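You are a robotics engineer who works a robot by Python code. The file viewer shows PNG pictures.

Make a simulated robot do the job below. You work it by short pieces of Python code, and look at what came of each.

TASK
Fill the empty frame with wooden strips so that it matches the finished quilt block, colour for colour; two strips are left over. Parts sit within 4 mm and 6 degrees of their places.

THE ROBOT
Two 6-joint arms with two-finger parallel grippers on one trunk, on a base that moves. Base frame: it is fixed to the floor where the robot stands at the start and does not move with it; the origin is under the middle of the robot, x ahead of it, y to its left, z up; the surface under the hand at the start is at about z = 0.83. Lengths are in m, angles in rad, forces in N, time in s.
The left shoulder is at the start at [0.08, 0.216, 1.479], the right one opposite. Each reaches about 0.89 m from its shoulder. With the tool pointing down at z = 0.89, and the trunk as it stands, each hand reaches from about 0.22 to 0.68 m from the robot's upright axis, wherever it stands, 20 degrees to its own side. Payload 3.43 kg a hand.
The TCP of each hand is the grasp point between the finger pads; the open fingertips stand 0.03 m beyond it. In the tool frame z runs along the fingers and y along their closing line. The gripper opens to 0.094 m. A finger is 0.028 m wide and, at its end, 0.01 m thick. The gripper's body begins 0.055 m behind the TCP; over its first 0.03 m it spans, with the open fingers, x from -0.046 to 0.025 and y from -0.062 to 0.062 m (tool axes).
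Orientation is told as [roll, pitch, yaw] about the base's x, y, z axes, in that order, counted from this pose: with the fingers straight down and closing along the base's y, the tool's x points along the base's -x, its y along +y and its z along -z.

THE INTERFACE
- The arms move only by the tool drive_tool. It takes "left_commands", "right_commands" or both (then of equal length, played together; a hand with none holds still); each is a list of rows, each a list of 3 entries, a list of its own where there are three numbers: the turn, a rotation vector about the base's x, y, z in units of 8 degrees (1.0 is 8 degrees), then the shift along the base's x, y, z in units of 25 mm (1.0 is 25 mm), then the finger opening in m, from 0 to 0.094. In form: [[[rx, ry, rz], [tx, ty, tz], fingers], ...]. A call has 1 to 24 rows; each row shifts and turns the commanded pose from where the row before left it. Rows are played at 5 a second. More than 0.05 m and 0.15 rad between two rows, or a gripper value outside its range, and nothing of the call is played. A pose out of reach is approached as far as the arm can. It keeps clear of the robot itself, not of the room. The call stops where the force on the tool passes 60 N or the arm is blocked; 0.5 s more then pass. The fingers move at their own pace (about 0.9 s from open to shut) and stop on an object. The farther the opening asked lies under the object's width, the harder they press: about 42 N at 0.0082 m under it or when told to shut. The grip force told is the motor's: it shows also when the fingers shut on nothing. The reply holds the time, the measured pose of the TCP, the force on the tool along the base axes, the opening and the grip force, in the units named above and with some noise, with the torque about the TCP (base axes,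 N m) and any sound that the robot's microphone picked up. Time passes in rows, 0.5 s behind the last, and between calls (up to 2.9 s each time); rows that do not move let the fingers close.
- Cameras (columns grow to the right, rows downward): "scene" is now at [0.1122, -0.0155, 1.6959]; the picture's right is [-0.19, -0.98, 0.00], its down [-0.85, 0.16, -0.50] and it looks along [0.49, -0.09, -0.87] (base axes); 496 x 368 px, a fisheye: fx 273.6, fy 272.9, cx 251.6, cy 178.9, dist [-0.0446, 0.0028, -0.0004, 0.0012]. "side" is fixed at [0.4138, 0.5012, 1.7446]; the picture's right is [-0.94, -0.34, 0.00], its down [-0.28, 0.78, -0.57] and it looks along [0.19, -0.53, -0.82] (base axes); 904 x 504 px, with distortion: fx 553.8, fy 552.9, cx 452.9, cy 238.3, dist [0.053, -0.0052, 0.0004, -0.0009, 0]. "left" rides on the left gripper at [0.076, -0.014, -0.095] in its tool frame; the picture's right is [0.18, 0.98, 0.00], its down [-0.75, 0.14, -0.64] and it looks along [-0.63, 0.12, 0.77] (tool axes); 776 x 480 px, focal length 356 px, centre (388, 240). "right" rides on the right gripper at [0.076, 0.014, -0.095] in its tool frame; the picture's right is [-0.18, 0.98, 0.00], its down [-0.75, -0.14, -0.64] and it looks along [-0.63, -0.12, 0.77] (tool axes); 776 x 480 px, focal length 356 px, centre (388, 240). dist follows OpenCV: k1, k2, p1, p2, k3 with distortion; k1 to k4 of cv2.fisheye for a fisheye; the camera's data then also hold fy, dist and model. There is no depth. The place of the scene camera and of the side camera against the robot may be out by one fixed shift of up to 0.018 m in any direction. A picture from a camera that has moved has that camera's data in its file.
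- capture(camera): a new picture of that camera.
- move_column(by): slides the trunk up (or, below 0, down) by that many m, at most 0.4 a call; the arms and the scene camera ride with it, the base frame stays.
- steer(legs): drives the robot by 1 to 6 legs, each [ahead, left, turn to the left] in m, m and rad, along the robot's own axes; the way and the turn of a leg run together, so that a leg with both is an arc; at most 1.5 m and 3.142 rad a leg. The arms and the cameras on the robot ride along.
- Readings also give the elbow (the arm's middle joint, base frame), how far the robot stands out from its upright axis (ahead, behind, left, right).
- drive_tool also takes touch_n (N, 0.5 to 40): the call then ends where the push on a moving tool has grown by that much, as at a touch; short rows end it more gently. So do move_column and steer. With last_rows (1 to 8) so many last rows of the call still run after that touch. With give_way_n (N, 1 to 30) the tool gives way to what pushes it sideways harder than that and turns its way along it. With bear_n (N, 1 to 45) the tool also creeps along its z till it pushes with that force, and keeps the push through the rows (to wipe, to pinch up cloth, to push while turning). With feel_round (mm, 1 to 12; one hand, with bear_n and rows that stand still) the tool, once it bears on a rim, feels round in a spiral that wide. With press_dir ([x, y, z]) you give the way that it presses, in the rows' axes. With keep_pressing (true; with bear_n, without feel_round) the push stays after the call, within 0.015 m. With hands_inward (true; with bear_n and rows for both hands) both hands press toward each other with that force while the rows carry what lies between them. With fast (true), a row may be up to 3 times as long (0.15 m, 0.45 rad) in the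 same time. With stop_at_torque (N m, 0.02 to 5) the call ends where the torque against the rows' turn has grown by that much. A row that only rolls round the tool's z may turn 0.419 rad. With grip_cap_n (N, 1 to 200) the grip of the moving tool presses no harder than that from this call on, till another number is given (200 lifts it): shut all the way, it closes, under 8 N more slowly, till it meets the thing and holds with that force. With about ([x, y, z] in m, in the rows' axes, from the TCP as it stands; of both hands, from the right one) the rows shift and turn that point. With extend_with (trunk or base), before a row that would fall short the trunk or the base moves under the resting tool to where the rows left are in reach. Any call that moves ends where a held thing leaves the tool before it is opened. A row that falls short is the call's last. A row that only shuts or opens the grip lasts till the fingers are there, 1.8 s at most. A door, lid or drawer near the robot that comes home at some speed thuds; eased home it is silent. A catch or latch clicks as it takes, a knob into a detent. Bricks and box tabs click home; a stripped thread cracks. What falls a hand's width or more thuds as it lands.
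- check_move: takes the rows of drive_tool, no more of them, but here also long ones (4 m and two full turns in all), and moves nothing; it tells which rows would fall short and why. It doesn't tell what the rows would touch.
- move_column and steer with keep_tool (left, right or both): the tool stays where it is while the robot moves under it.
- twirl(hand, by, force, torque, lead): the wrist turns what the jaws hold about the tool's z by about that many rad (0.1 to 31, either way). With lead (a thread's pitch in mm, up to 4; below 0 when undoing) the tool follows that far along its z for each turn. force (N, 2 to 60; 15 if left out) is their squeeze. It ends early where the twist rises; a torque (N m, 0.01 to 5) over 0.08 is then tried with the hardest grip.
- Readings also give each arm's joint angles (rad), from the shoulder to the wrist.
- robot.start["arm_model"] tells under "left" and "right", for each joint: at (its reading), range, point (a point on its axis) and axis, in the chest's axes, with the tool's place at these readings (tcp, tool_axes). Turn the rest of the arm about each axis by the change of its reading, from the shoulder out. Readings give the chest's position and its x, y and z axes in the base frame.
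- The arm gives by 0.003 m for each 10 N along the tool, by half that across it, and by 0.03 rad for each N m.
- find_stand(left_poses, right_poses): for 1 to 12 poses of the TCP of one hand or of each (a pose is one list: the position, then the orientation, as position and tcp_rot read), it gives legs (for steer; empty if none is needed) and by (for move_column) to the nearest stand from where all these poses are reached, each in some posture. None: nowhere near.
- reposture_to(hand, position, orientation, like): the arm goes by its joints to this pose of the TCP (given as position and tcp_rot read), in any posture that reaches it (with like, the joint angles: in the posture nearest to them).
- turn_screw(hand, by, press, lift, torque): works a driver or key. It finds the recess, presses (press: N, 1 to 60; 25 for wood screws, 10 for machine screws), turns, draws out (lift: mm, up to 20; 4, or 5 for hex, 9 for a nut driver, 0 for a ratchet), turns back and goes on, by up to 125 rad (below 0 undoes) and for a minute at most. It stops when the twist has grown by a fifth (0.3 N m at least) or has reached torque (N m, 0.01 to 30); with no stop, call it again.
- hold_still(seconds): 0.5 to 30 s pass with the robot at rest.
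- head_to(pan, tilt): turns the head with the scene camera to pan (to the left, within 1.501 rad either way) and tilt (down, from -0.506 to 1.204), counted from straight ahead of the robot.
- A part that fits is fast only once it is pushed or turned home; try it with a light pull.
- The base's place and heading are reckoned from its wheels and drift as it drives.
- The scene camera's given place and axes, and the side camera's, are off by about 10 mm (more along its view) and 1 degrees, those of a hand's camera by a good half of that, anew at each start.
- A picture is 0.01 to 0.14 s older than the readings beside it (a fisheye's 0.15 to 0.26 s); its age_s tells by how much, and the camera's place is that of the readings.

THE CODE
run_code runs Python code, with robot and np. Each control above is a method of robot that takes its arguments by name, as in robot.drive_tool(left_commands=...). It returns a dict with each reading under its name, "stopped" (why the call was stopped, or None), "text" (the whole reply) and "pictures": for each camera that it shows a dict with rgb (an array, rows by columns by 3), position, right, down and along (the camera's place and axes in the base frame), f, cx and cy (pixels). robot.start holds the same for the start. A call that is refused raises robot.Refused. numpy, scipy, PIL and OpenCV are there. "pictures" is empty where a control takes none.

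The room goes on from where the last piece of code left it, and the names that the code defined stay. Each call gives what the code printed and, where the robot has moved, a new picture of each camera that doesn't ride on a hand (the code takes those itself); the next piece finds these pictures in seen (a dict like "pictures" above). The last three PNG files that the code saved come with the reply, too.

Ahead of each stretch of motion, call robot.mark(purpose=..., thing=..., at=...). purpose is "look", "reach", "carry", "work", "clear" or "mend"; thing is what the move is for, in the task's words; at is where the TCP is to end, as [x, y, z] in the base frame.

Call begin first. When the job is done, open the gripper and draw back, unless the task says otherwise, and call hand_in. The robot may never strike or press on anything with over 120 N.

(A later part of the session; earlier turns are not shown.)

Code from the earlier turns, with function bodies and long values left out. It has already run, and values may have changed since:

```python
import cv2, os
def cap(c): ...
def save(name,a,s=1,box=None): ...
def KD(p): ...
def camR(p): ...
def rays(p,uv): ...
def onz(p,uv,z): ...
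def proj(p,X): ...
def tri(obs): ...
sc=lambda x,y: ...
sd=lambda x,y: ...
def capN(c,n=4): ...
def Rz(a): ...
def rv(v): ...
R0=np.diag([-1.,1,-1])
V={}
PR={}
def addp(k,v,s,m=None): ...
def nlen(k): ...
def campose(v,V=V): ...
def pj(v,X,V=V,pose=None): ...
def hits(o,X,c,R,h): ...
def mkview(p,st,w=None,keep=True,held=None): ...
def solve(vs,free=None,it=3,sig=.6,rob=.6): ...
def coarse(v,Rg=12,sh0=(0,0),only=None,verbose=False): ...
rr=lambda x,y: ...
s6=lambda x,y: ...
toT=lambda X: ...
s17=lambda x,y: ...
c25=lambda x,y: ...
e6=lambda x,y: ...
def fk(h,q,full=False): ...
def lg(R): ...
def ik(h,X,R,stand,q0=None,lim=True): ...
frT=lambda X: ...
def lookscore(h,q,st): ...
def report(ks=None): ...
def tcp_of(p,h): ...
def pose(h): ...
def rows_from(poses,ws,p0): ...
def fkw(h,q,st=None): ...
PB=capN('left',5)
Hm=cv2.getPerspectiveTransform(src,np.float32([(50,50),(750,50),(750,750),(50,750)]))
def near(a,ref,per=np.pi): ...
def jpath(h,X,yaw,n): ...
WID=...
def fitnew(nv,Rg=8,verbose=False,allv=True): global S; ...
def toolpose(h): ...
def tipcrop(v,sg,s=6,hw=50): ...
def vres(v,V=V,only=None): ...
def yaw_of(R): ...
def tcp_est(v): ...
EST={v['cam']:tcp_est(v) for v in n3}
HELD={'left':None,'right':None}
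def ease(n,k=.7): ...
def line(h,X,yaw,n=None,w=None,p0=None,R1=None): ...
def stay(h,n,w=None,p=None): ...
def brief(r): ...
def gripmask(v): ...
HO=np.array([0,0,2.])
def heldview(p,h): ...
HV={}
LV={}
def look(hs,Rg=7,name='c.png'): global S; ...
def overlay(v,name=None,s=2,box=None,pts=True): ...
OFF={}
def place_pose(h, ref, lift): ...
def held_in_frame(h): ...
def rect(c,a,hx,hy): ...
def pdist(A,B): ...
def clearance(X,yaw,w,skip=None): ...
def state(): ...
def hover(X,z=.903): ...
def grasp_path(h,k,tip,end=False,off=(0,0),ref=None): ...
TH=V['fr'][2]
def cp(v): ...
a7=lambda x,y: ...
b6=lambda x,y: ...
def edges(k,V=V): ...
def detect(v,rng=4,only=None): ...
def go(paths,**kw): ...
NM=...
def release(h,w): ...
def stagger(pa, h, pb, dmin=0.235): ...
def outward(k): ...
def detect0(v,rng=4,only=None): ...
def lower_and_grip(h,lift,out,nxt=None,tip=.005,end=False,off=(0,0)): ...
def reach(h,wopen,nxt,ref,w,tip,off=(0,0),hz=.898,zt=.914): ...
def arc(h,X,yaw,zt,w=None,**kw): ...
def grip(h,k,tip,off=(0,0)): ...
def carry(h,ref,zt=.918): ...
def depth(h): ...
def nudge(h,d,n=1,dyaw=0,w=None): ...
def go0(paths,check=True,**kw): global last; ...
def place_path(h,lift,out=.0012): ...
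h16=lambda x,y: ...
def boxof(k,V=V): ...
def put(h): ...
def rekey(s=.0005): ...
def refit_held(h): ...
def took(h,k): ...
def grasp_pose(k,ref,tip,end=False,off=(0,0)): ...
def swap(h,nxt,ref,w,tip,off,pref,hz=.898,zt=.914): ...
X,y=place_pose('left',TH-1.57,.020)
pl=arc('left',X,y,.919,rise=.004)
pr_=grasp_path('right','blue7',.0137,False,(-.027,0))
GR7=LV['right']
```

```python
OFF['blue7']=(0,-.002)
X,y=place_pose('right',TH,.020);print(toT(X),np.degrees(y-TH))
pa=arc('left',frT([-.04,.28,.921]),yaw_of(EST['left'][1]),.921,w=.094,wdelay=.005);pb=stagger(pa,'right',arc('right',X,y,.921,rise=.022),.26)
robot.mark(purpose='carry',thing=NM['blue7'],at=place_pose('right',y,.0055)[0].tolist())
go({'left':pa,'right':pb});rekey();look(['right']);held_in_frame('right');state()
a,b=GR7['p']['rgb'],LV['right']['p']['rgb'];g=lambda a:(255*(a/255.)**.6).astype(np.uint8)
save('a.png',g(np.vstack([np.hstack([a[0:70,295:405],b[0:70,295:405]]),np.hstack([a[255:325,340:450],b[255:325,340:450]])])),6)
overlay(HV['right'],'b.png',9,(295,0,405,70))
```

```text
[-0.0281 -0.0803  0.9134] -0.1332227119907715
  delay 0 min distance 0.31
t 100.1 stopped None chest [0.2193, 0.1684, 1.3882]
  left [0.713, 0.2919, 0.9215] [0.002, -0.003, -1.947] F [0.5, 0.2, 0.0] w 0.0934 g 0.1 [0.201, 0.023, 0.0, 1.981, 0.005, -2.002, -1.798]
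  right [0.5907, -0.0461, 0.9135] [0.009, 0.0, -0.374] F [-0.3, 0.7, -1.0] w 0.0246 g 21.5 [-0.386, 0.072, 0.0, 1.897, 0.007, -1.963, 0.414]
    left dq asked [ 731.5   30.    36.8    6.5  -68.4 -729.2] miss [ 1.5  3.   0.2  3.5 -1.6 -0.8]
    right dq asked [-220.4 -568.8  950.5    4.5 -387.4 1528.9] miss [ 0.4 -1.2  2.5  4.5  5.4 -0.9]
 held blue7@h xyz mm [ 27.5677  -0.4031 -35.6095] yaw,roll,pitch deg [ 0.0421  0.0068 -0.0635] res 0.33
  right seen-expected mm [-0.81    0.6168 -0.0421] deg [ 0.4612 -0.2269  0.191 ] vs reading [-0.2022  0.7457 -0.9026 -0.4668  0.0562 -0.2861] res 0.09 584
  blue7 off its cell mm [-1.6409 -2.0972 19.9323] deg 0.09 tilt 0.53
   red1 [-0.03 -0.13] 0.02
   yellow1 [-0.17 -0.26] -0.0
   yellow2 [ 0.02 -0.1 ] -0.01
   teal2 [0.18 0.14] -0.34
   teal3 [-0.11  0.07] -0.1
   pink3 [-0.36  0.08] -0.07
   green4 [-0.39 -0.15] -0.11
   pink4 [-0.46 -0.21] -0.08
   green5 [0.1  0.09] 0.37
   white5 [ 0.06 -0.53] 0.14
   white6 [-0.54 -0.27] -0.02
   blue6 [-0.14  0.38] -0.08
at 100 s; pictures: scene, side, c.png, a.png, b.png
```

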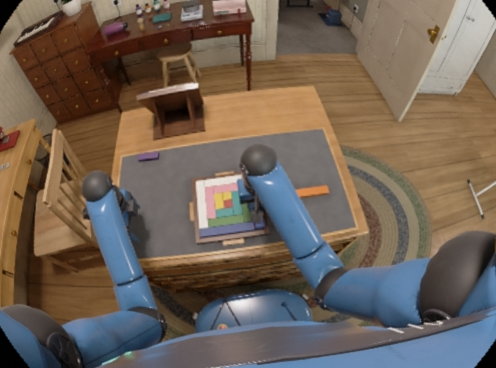

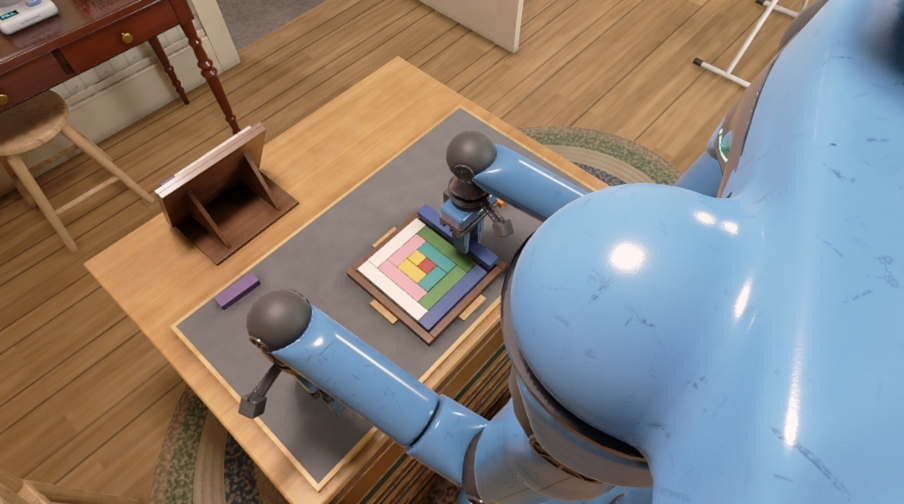

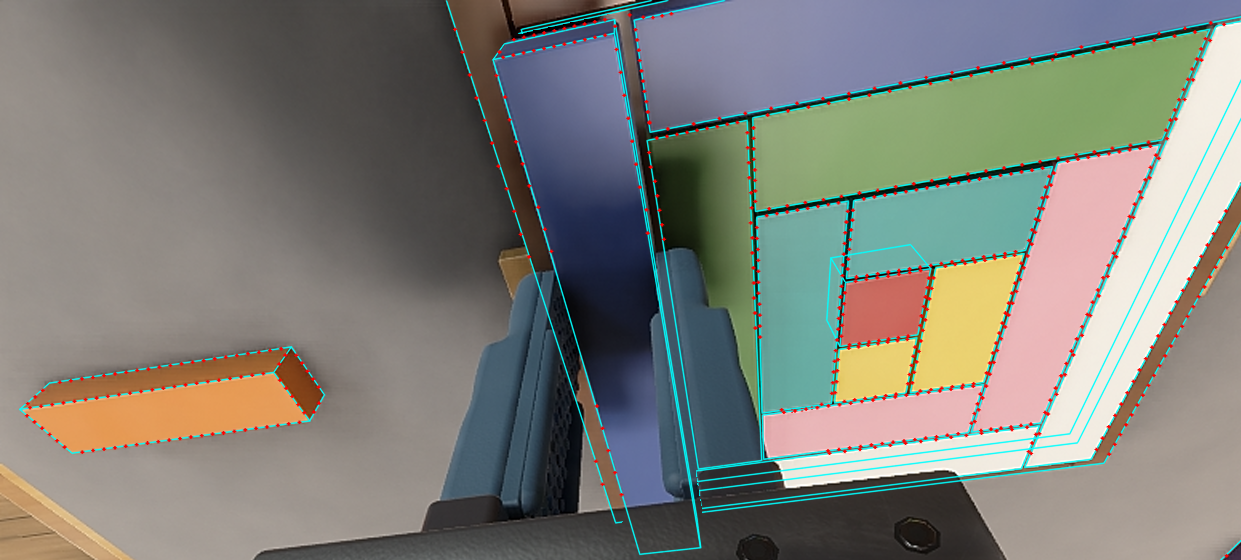

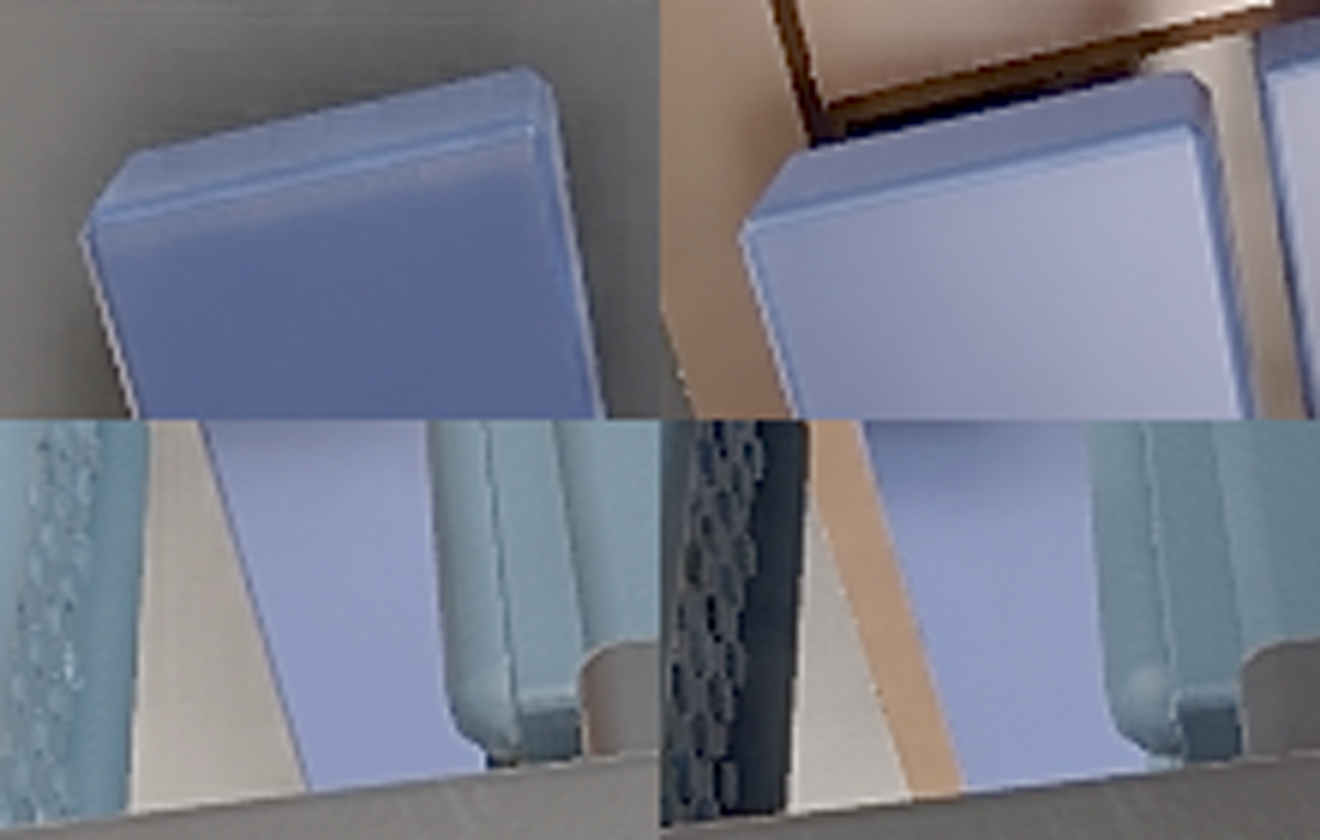

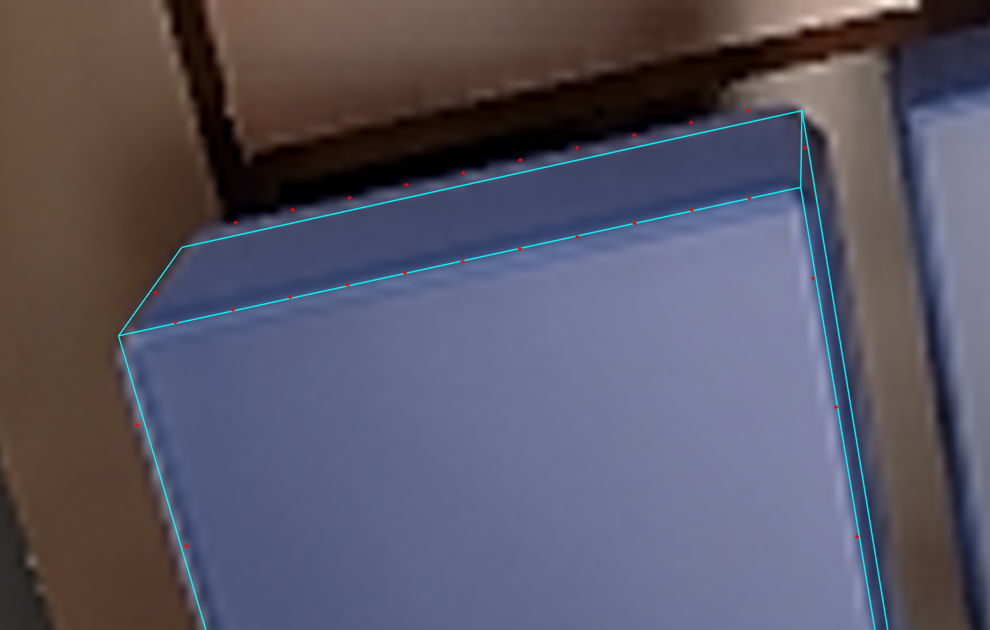

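```python
hv=HV['right'];b9=lambda x,y:((x+.5)/9-.5+295,(y+.5)/9-.5);zc=V['blue7@h'][3]
print('end',(onz(cp(hv),[b9(293,209),b9(463,172),b9(691,122)],zc-.007)-HO)*1000+[90.5,0,0])
print('inner side',(onz(cp(hv),[b9(830,150),b9(908,628)],zc-.007)-HO)*1000-[0,12.5,0])
print('outer side',(onz(cp(hv),[b9(120,350),b9(203,628),(340+307.5/6-.5,255+368.5/6-.5)],zc+.007)-HO)*1000+[0,12.5,0])
q=LV['right'];TH=V['fr'][2];F0=np.r_[V['fr'][:2],0]
print('near rim chamfer top',toT(onz(cp(q),[b9(260,153),b9(900,10)],V['zm'][0]+V['frd'][3])),'wall top',toT(onz(cp(q),[b9(760,78),b9(880,51)],V['zm'][0]+V['frd'][3]-.0015)))
def sideheld(h,name='b.png'):
    vv=mkview(capN('side',4),'st0',keep=False);im=overlay(vv,s=7)
    if HELD[h]:
        x,Rt=EST[h];Q=Rt@R0.T;A,B=edges(HELD[h]+'@h');A=(A-HO)@Q.T+x;B=(B-HO)@Q.T+x
        for p_,q_ in zip(A,B): cv2.polylines(im,[(((pj(vv,[p_,q_])+.5)*7-.5)*16).astype(np.int32)],False,(255,0,0),1,cv2.LINE_AA,4)
    save(name,im[195*7:350*7,335*7:515*7]);return vv
sideheld('right');print(V['blue7@h'])
```

```text
end [[ 27.2353  -8.0207 -42.6095]
 [ 27.2492  -1.2652 -42.6095]
 [ 27.2557   7.6653 -42.6095]]
inner side [[-61.3771   0.187  -42.6095]
 [-43.9722   0.2339 -42.6095]]
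outer side [[-62.2334  -0.4628 -28.6095]
 [-52.7831  -0.4443 -28.6095]
 [ 86.2912  -0.1616 -28.6095]]
near rim chamfer top [[-0.0927 -0.0907  0.857 ]
 [-0.0927 -0.0635  0.857 ]] wall top [[-0.0912 -0.0697  0.8555]
 [-0.0912 -0.0646  0.8555]]
[ 0.0276 -0.0004  0.0007  1.9644  0.0001 -0.0011 -0.0001]
at 100 s; pictures: b.png
```

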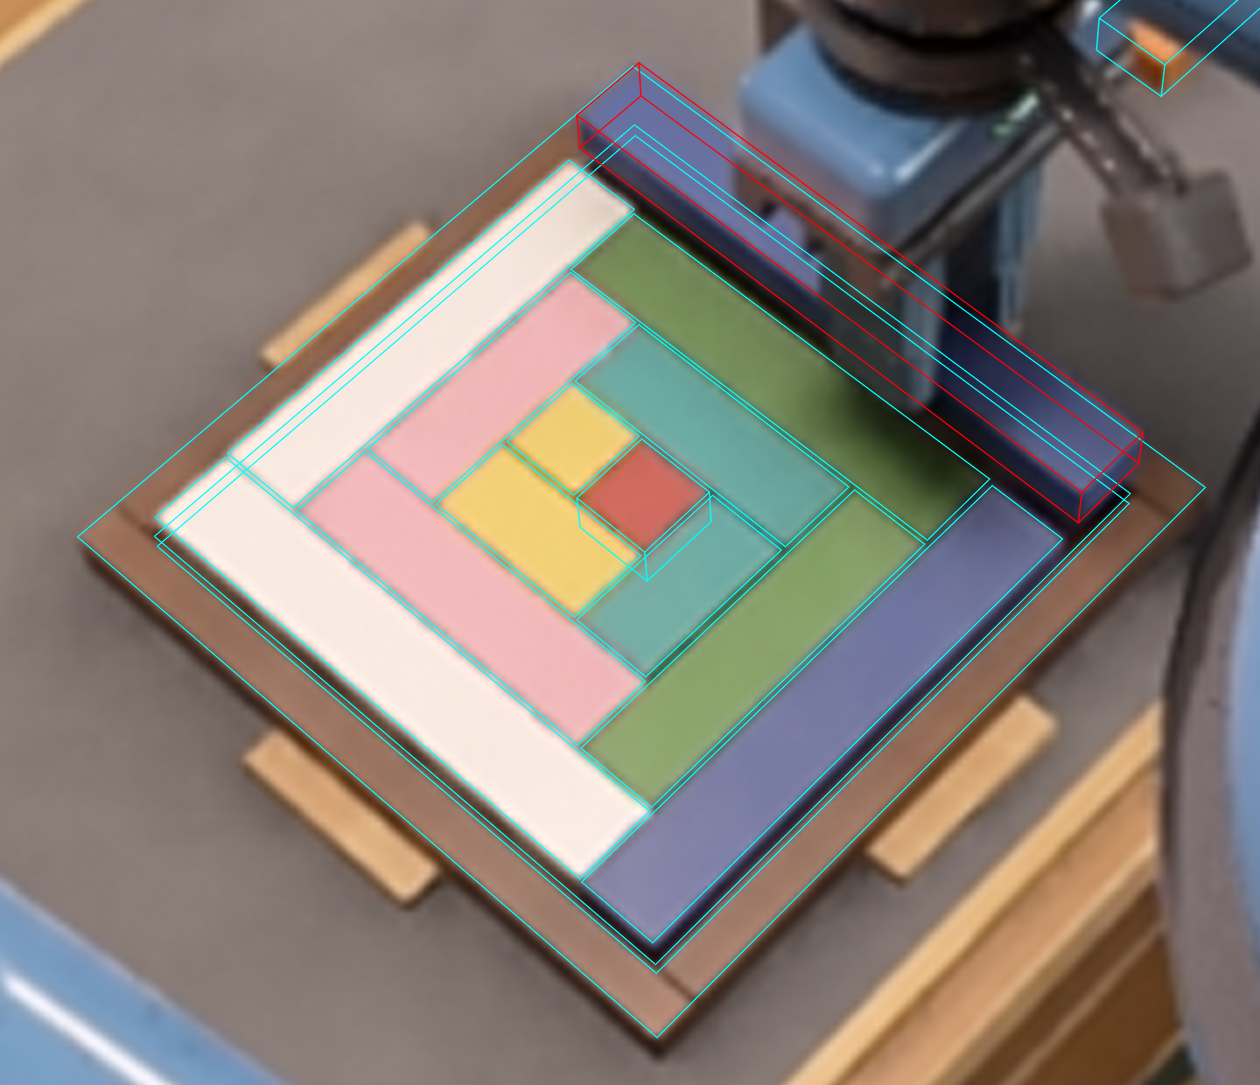

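```python
V['blue7@h'][:3]=[.0273,0,.002];PR['blue7@h']=(V['blue7@h'].copy(),np.array([.00001,.00001,.0001,.00005,.001,.0005,.0002]))
OFF['blue7']=(-.0002,.0002)
lower_and_grip('right',depth('right')+.0039,(0,-.0022))
```

```text
t 101.3 stopped None chest [0.2192, 0.1684, 1.3882]
  left [0.7129, 0.2919, 0.9215] [0.002, -0.003, -1.947] F [0.2, -0.1, 0.7] w 0.0934 g 0.0 [0.201, 0.023, 0.0, 1.981, 0.005, -2.002, -1.798]
  right [0.5945, -0.0452, 0.8998] [-0.004, -0.008, -0.372] F [0.2, 1.2, -1.2] w 0.0246 g 21.4 [-0.394, 0.068, 0.0, 1.854, -0.007, -1.916, 0.419]
    right dq asked [ -8.1  -0.9 -44.5  -8.6  41.2   7.7] miss [ 0.1 -3.1  1.5 -5.4  5.8 -2.7]
 held blue7@h xyz mm [ 27.3021  -0.0029 -35.5873] yaw,roll,pitch deg [ 0.1153  0.0163 -0.0525] res 0.29
  right seen-expected mm [ 0.5986 -0.0999 -0.5484] deg [-0.2648 -0.3307  0.1449] vs reading [ 0.286  -0.0039  0.9669 -1.3254  0.2548 -0.447 ] res 0.1 525
  blue7 off its cell mm [0.6407 0.3102 5.4341] deg 0.14 tilt 0.47
   red1 [-0.03 -0.12] 0.02
   yellow1 [-0.15 -0.26] -0.02
   yellow2 [ 0.01 -0.1 ] -0.01
   teal2 [0.2  0.13] -0.36
   teal3 [-0.12  0.09] -0.09
   pink3 [-0.34  0.11] -0.13
   green4 [-0.35 -0.15] -0.1
   pink4 [-0.42 -0.23] -0.08
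   green5 [0.1 0.1] 0.39
   white5 [ 0.07 -0.54] 0.14
   white6 [-0.51 -0.28] -0.03
   blue6 [0.06 0.28] -0.12
at 101 s; pictures: scene, side, c.png
```

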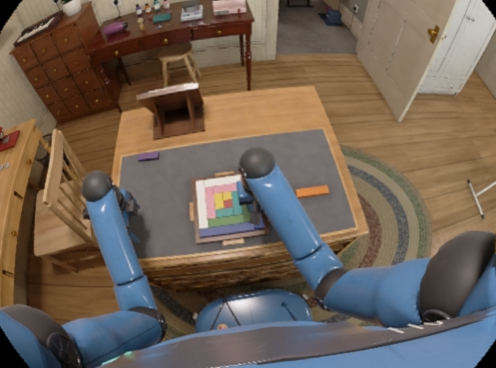

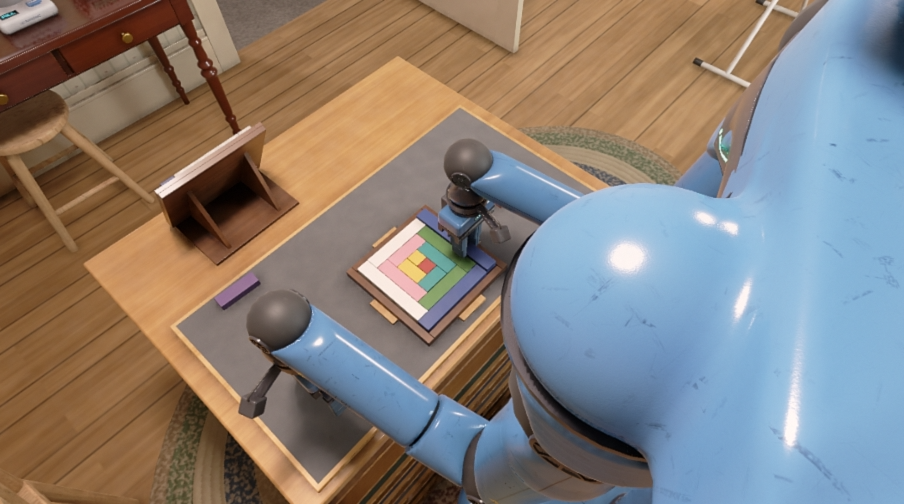

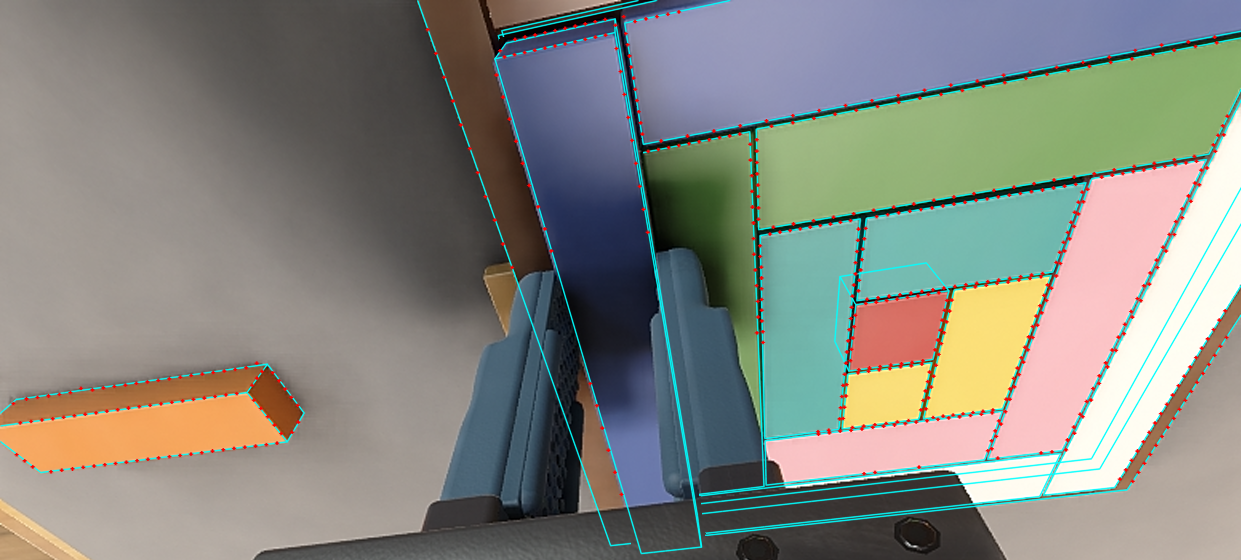

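```python
x,R=EST['right'];X,y=place_pose('right',TH,.0056);d=lg(Rz(y)@R0@R.T);print(np.degrees(d))
go({'right':[(x+Rz(TH)@[-.00035,0,.0002],rv(d*.5)@R,WID['right'])]},check=False);look(['right'],Rg=5);held_in_frame('right')
```

```text
[ 0.2648  0.3307 -0.1419]
t 102.0 stopped None chest [0.2192, 0.1684, 1.3882]
  left [0.7129, 0.2919, 0.9215] [0.002, -0.003, -1.947] F [1.0, -0.2, -0.7] w 0.0934 g 0.1 [0.201, 0.023, 0.0, 1.981, 0.005, -2.002, -1.798]
  right [0.5941, -0.045, 0.8999] [-0.003, -0.001, -0.38] F [-0.5, -0.6, -0.3] w 0.0246 g 21.4 [-0.394, 0.072, 0.0, 1.852, -0.002, -1.922, 0.424]
    right dq asked [ 0.9  0.8 -0.3  2.6 -3.3  1.2] miss [-0.9  3.2 -1.7  2.4 -2.7  3.8]
 held blue7@h xyz mm [ 27.3019  -0.0028 -35.5886] yaw,roll,pitch deg [ 0.1153  0.0163 -0.0531] res 0.29
  right seen-expected mm [-0.0545  0.0884  0.0121] deg [ 0.0803  0.1764 -0.2704] vs reading [ 0.7304 -0.038   1.0065  0.1106 -0.1486 -0.0089] res 0.1 511
  blue7 off its cell mm [-0.0426  0.2588  5.4563] deg -0.2 tilt 0.07
at 102 s; pictures: scene, side, c.png
```

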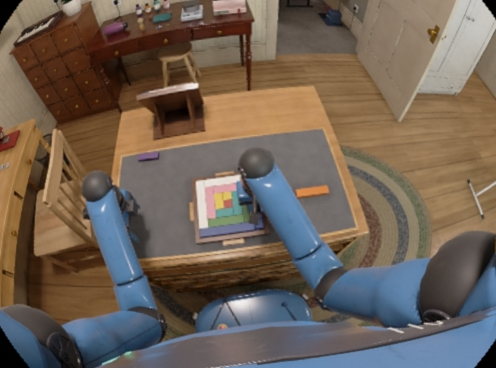

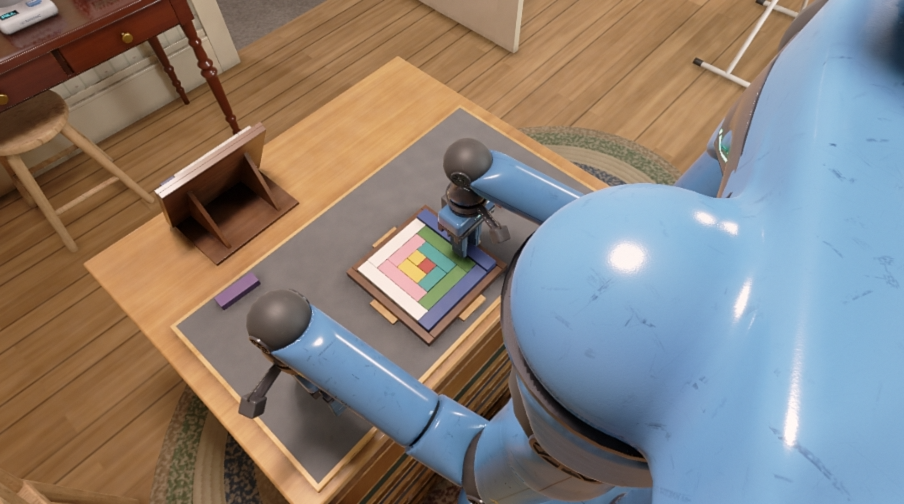

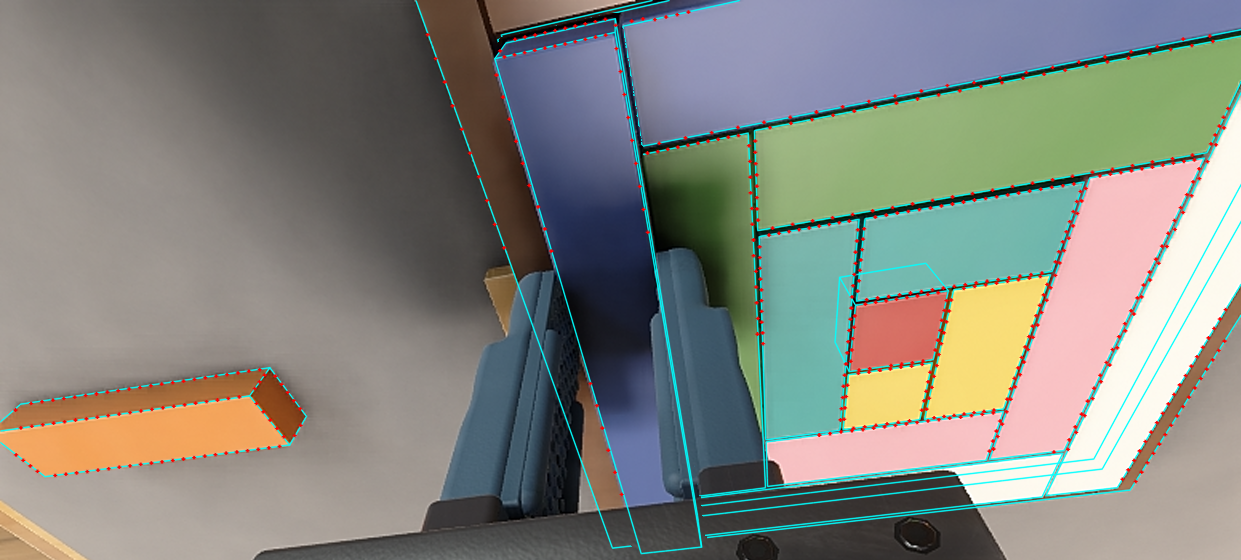

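```python
release('right',.028);look(['right'],Rg=5,name='c.png');state()
vv=sideheld('right');save('a.png',vv['p']['rgb'],7,(335,195,515,350))
```

```text
blue7 off its cell mm [-0.0426  0.2588  5.4563] deg -0.2 tilt 0.07
t 102.6 stopped None chest [0.2191, 0.1685, 1.3882]
  left [0.7128, 0.2919, 0.9216] [0.002, -0.003, -1.947] F [0.0, 0.3, -0.4] w 0.0934 g 0.0 [0.201, 0.023, 0.0, 1.981, 0.005, -2.002, -1.798]
  right [0.5936, -0.0448, 0.9003] [-0.003, -0.001, -0.38] F [0.3, -0.2, 0.2] w 0.0277 g 0.0 [-0.394, 0.072, 0.0, 1.852, -0.002, -1.923, 0.424]
  right seen-expected mm [ 0.1609 -0.0004  0.561 ] deg [-0.01   -0.0092  0.0409] vs reading [-0.4547  0.2903 -0.1479 -0.4521 -0.6663 -0.3379] res 0.08 568
   red1 [-0.02 -0.1 ] 0.0
   yellow1 [-0.16 -0.25] -0.01
   yellow2 [-0.   -0.11] -0.02
   teal2 [0.19 0.13] -0.38
   teal3 [-0.12  0.1 ] -0.1
   pink3 [-0.36  0.12] -0.18
   green4 [-0.36 -0.12] -0.11
   pink4 [-0.44 -0.23] -0.08
   green5 [0.03 0.18] 0.36
   white5 [ 0.06 -0.54] 0.13
   white6 [-0.51 -0.28] -0.03
   blue6 [0.04 0.25] -0.17
   blue7 [ 0.2  -0.01] -0.09
at 103 s; pictures: scene, side, c.png, b.png, a.png
```

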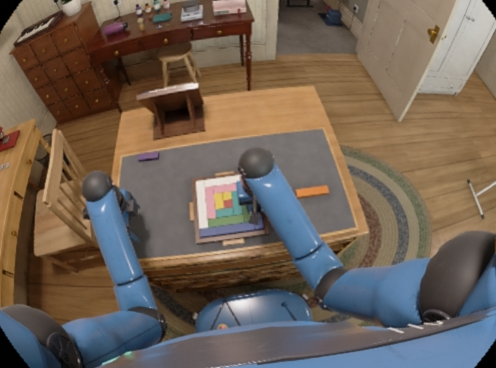

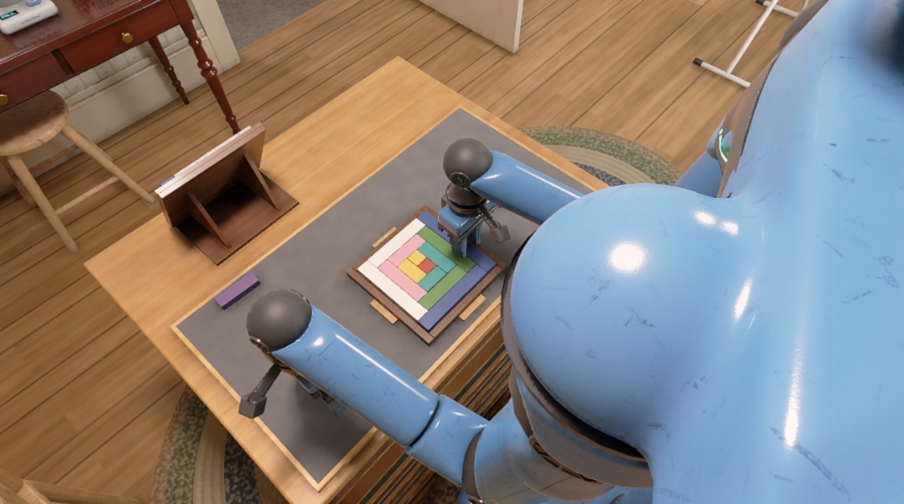

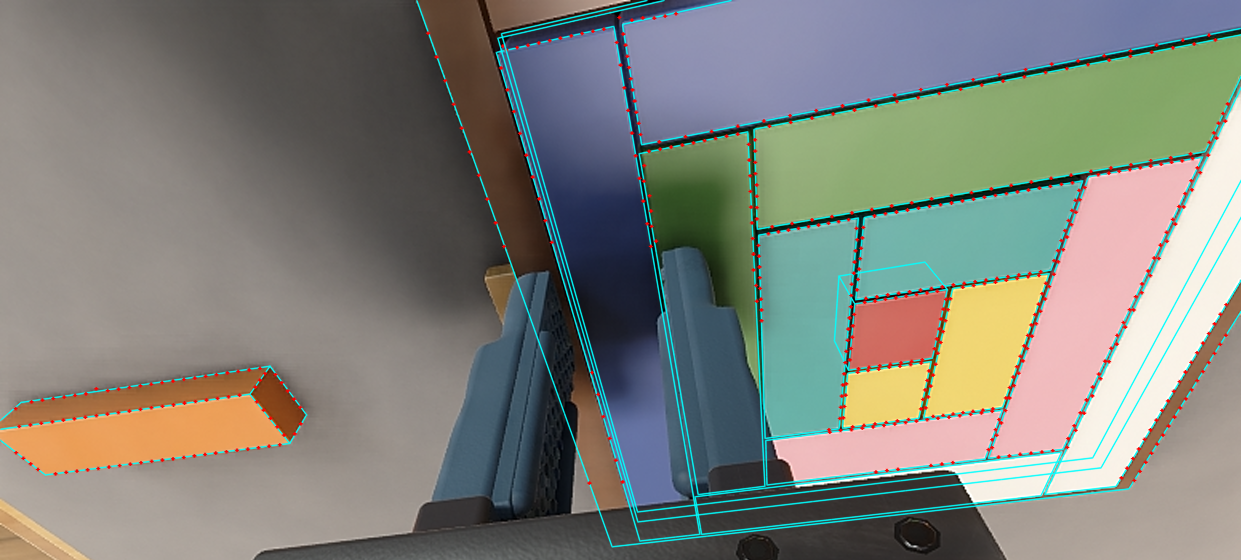

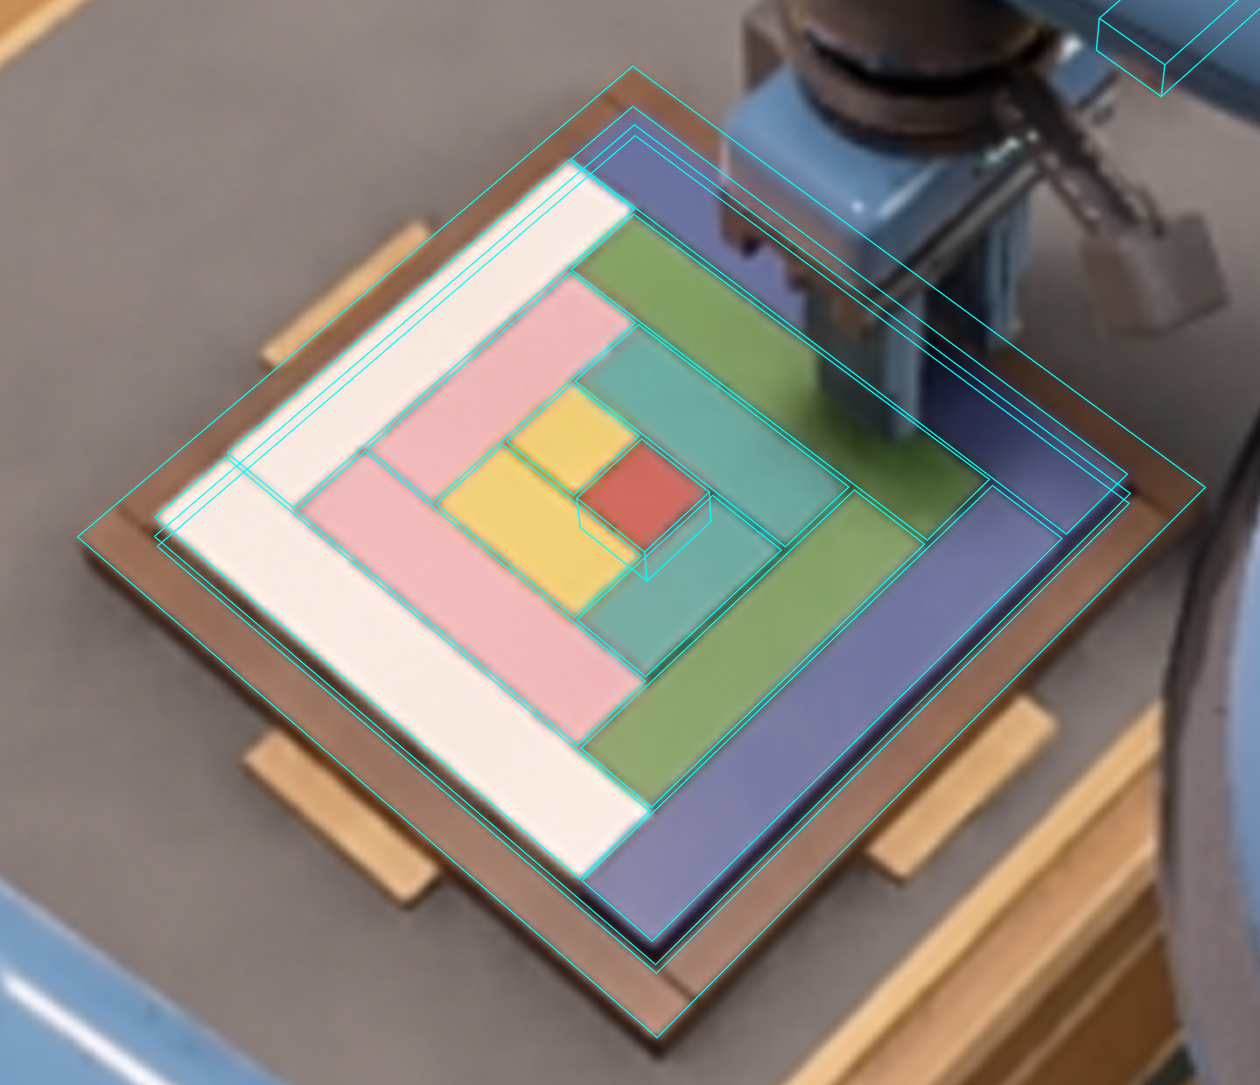

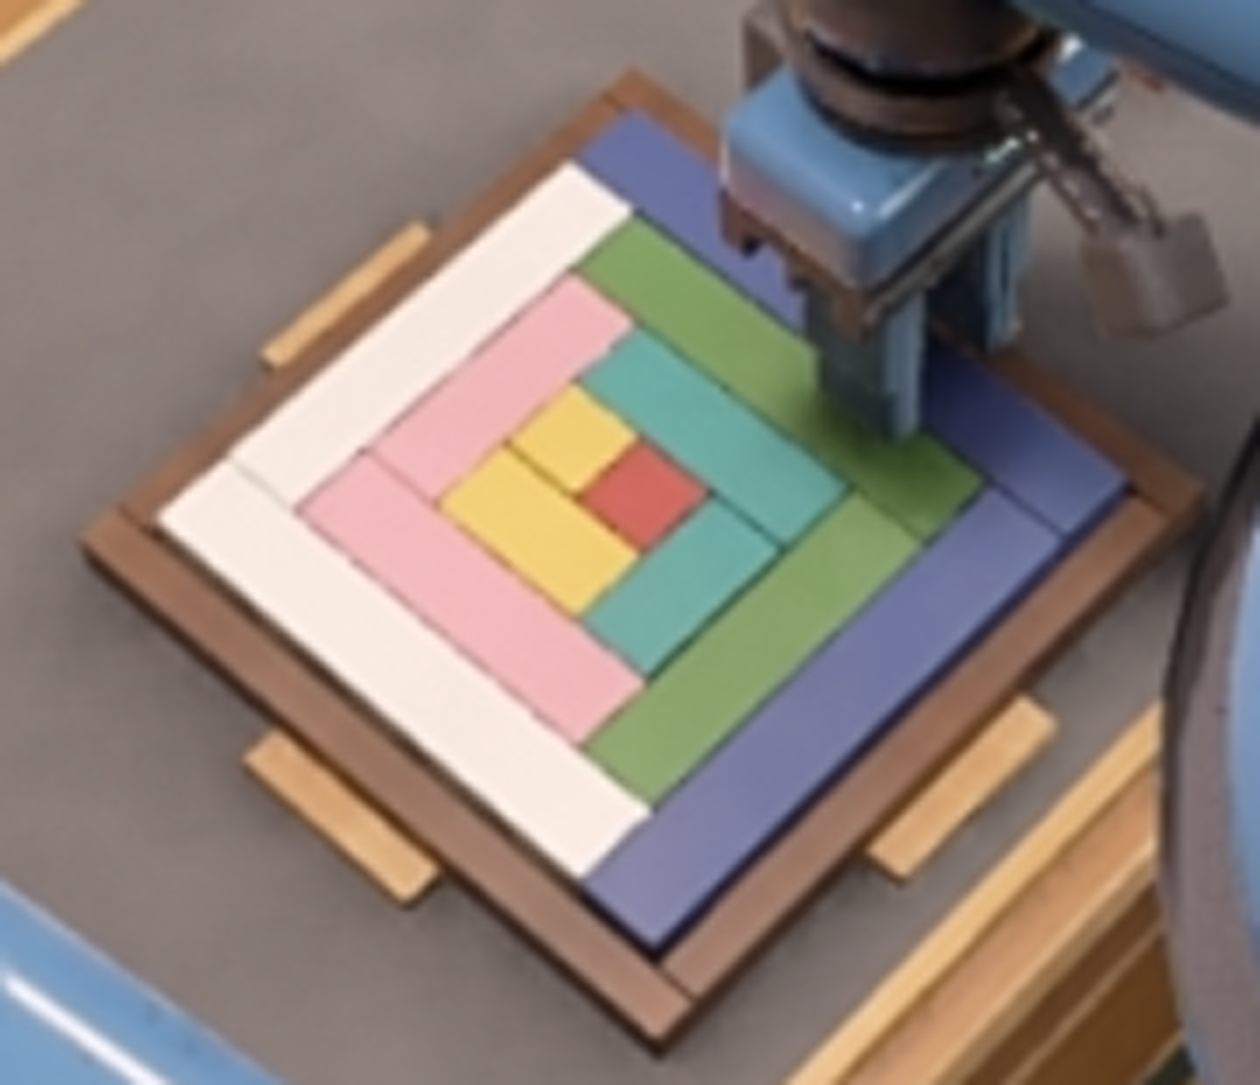

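```python
X=frT([-.03,-.25,.919]);robot.mark(purpose='clear',thing='filled frame',at=X.tolist())
go({'right':arc('right',X,yaw_of(EST['right'][1]),.919,w=.094,wdelay=.005)})
robot.mark(purpose='clear',thing='filled frame',at=(X+[0,0,.09]).tolist())
last=robot.move_column(by=.09);brief(last)
vv=mkview(capN('side',4),'st0',keep=False);zt=V['zm'][0]+V['frd'][2]+.015
src=pj(vv,frT([[.091,.091,zt],[.091,-.091,zt],[-.091,-.091,zt],[-.091,.091,zt]])).astype(np.float32)
H2=cv2.getPerspectiveTransform(src,np.float32([(50,50),(750,50),(750,750),(50,750)]))
save('a.png',np.hstack([cv2.warpPerspective(PB['rgb'],Hm,(800,800),flags=cv2.INTER_CUBIC),cv2.warpPerspective(vv['p']['rgb'],H2,(800,800),flags=cv2.INTER_CUBIC)]),.8)
```

```text
t 104.7 stopped None chest [0.2191, 0.1686, 1.3882]
  left [0.7128, 0.292, 0.9215] [0.002, -0.003, -1.947] F [0.1, 0.2, 0.6] w 0.0934 g 0.0 [0.201, 0.023, 0.0, 1.981, 0.005, -2.002, -1.798]
  right [0.5281, -0.2047, 0.9201] [-0.001, -0.003, -0.38] F [0.0, -0.1, -0.7] w 0.0941 g 0.0 [0.087, -0.007, 0.0, 2.009, 0.0, -1.998, -0.056]
    right dq asked [ 480.5  -76.3  151.7    1.   -75.4 -480.2] miss [ 0.5 -2.7  5.3  1.   0.4  0.2]
t 106.3 stopped None chest [0.2179, 0.1685, 1.4793]
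  left [0.713, 0.2912, 1.0113] [0.002, -0.003, -1.947] F [0.2, 0.8, 0.2] w 0.0934 g 0.1 [0.201, 0.023, 0.0, 1.979, 0.005, -2.002, -1.798]
  right [0.5283, -0.2039, 1.0099] [-0.003, -0.003, -0.38] F [0.4, -0.4, 0.0] w 0.0941 g 0.0 [0.086, -0.007, 0.0, 2.007, -0.002, -1.997, -0.056]
at 106 s; pictures: scene, side, a.png
```

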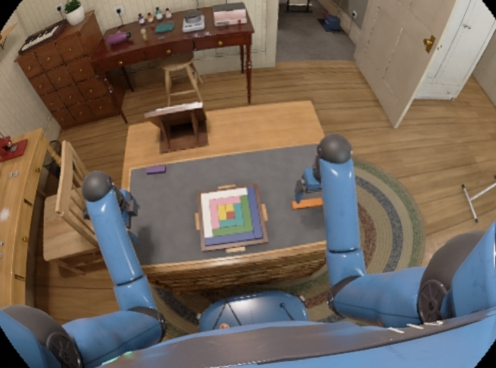

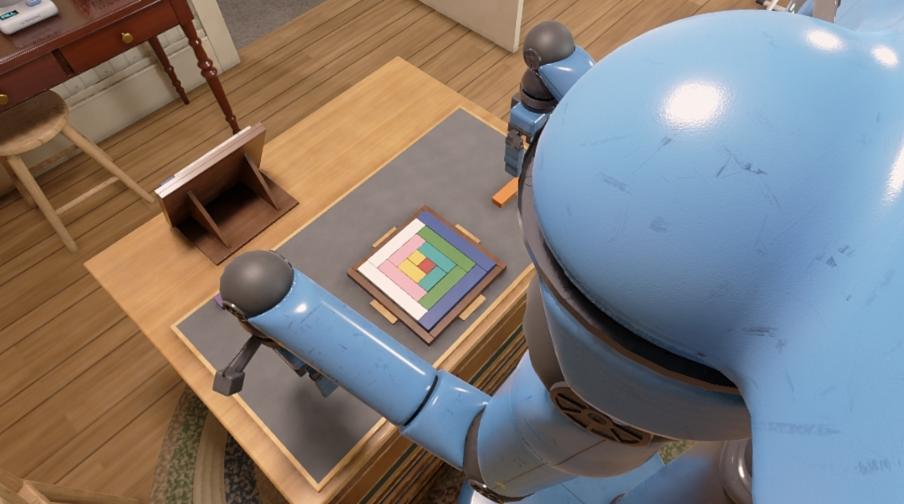

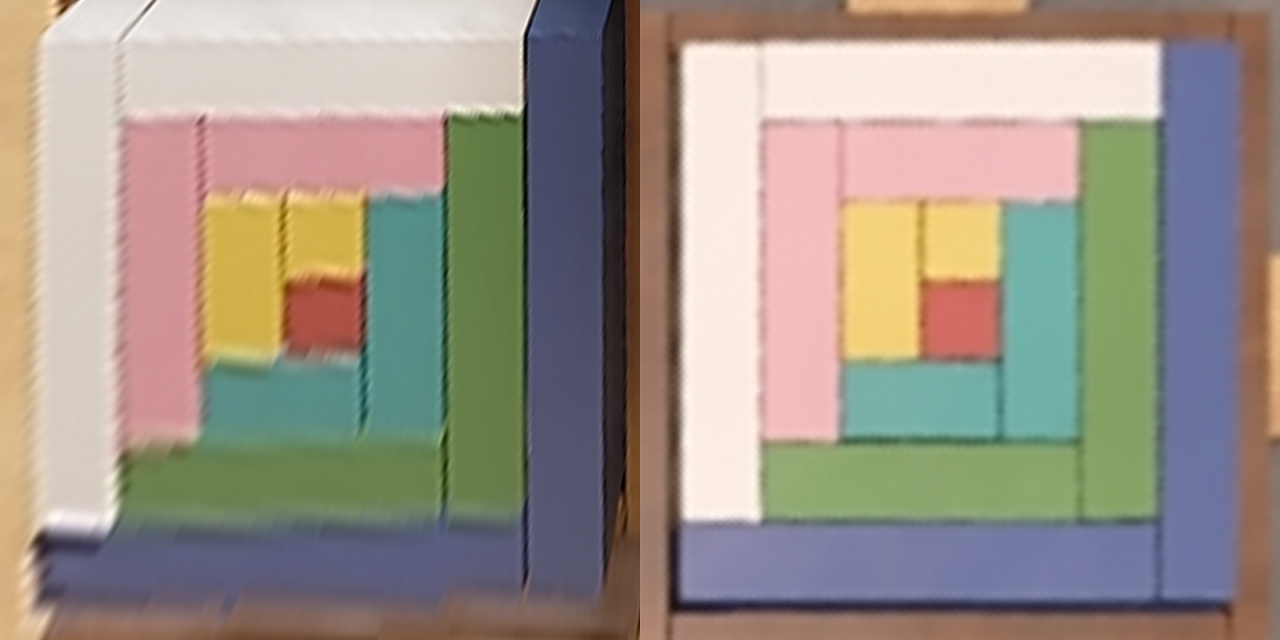

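Request:
hand_in()

```text
Handed in.
```

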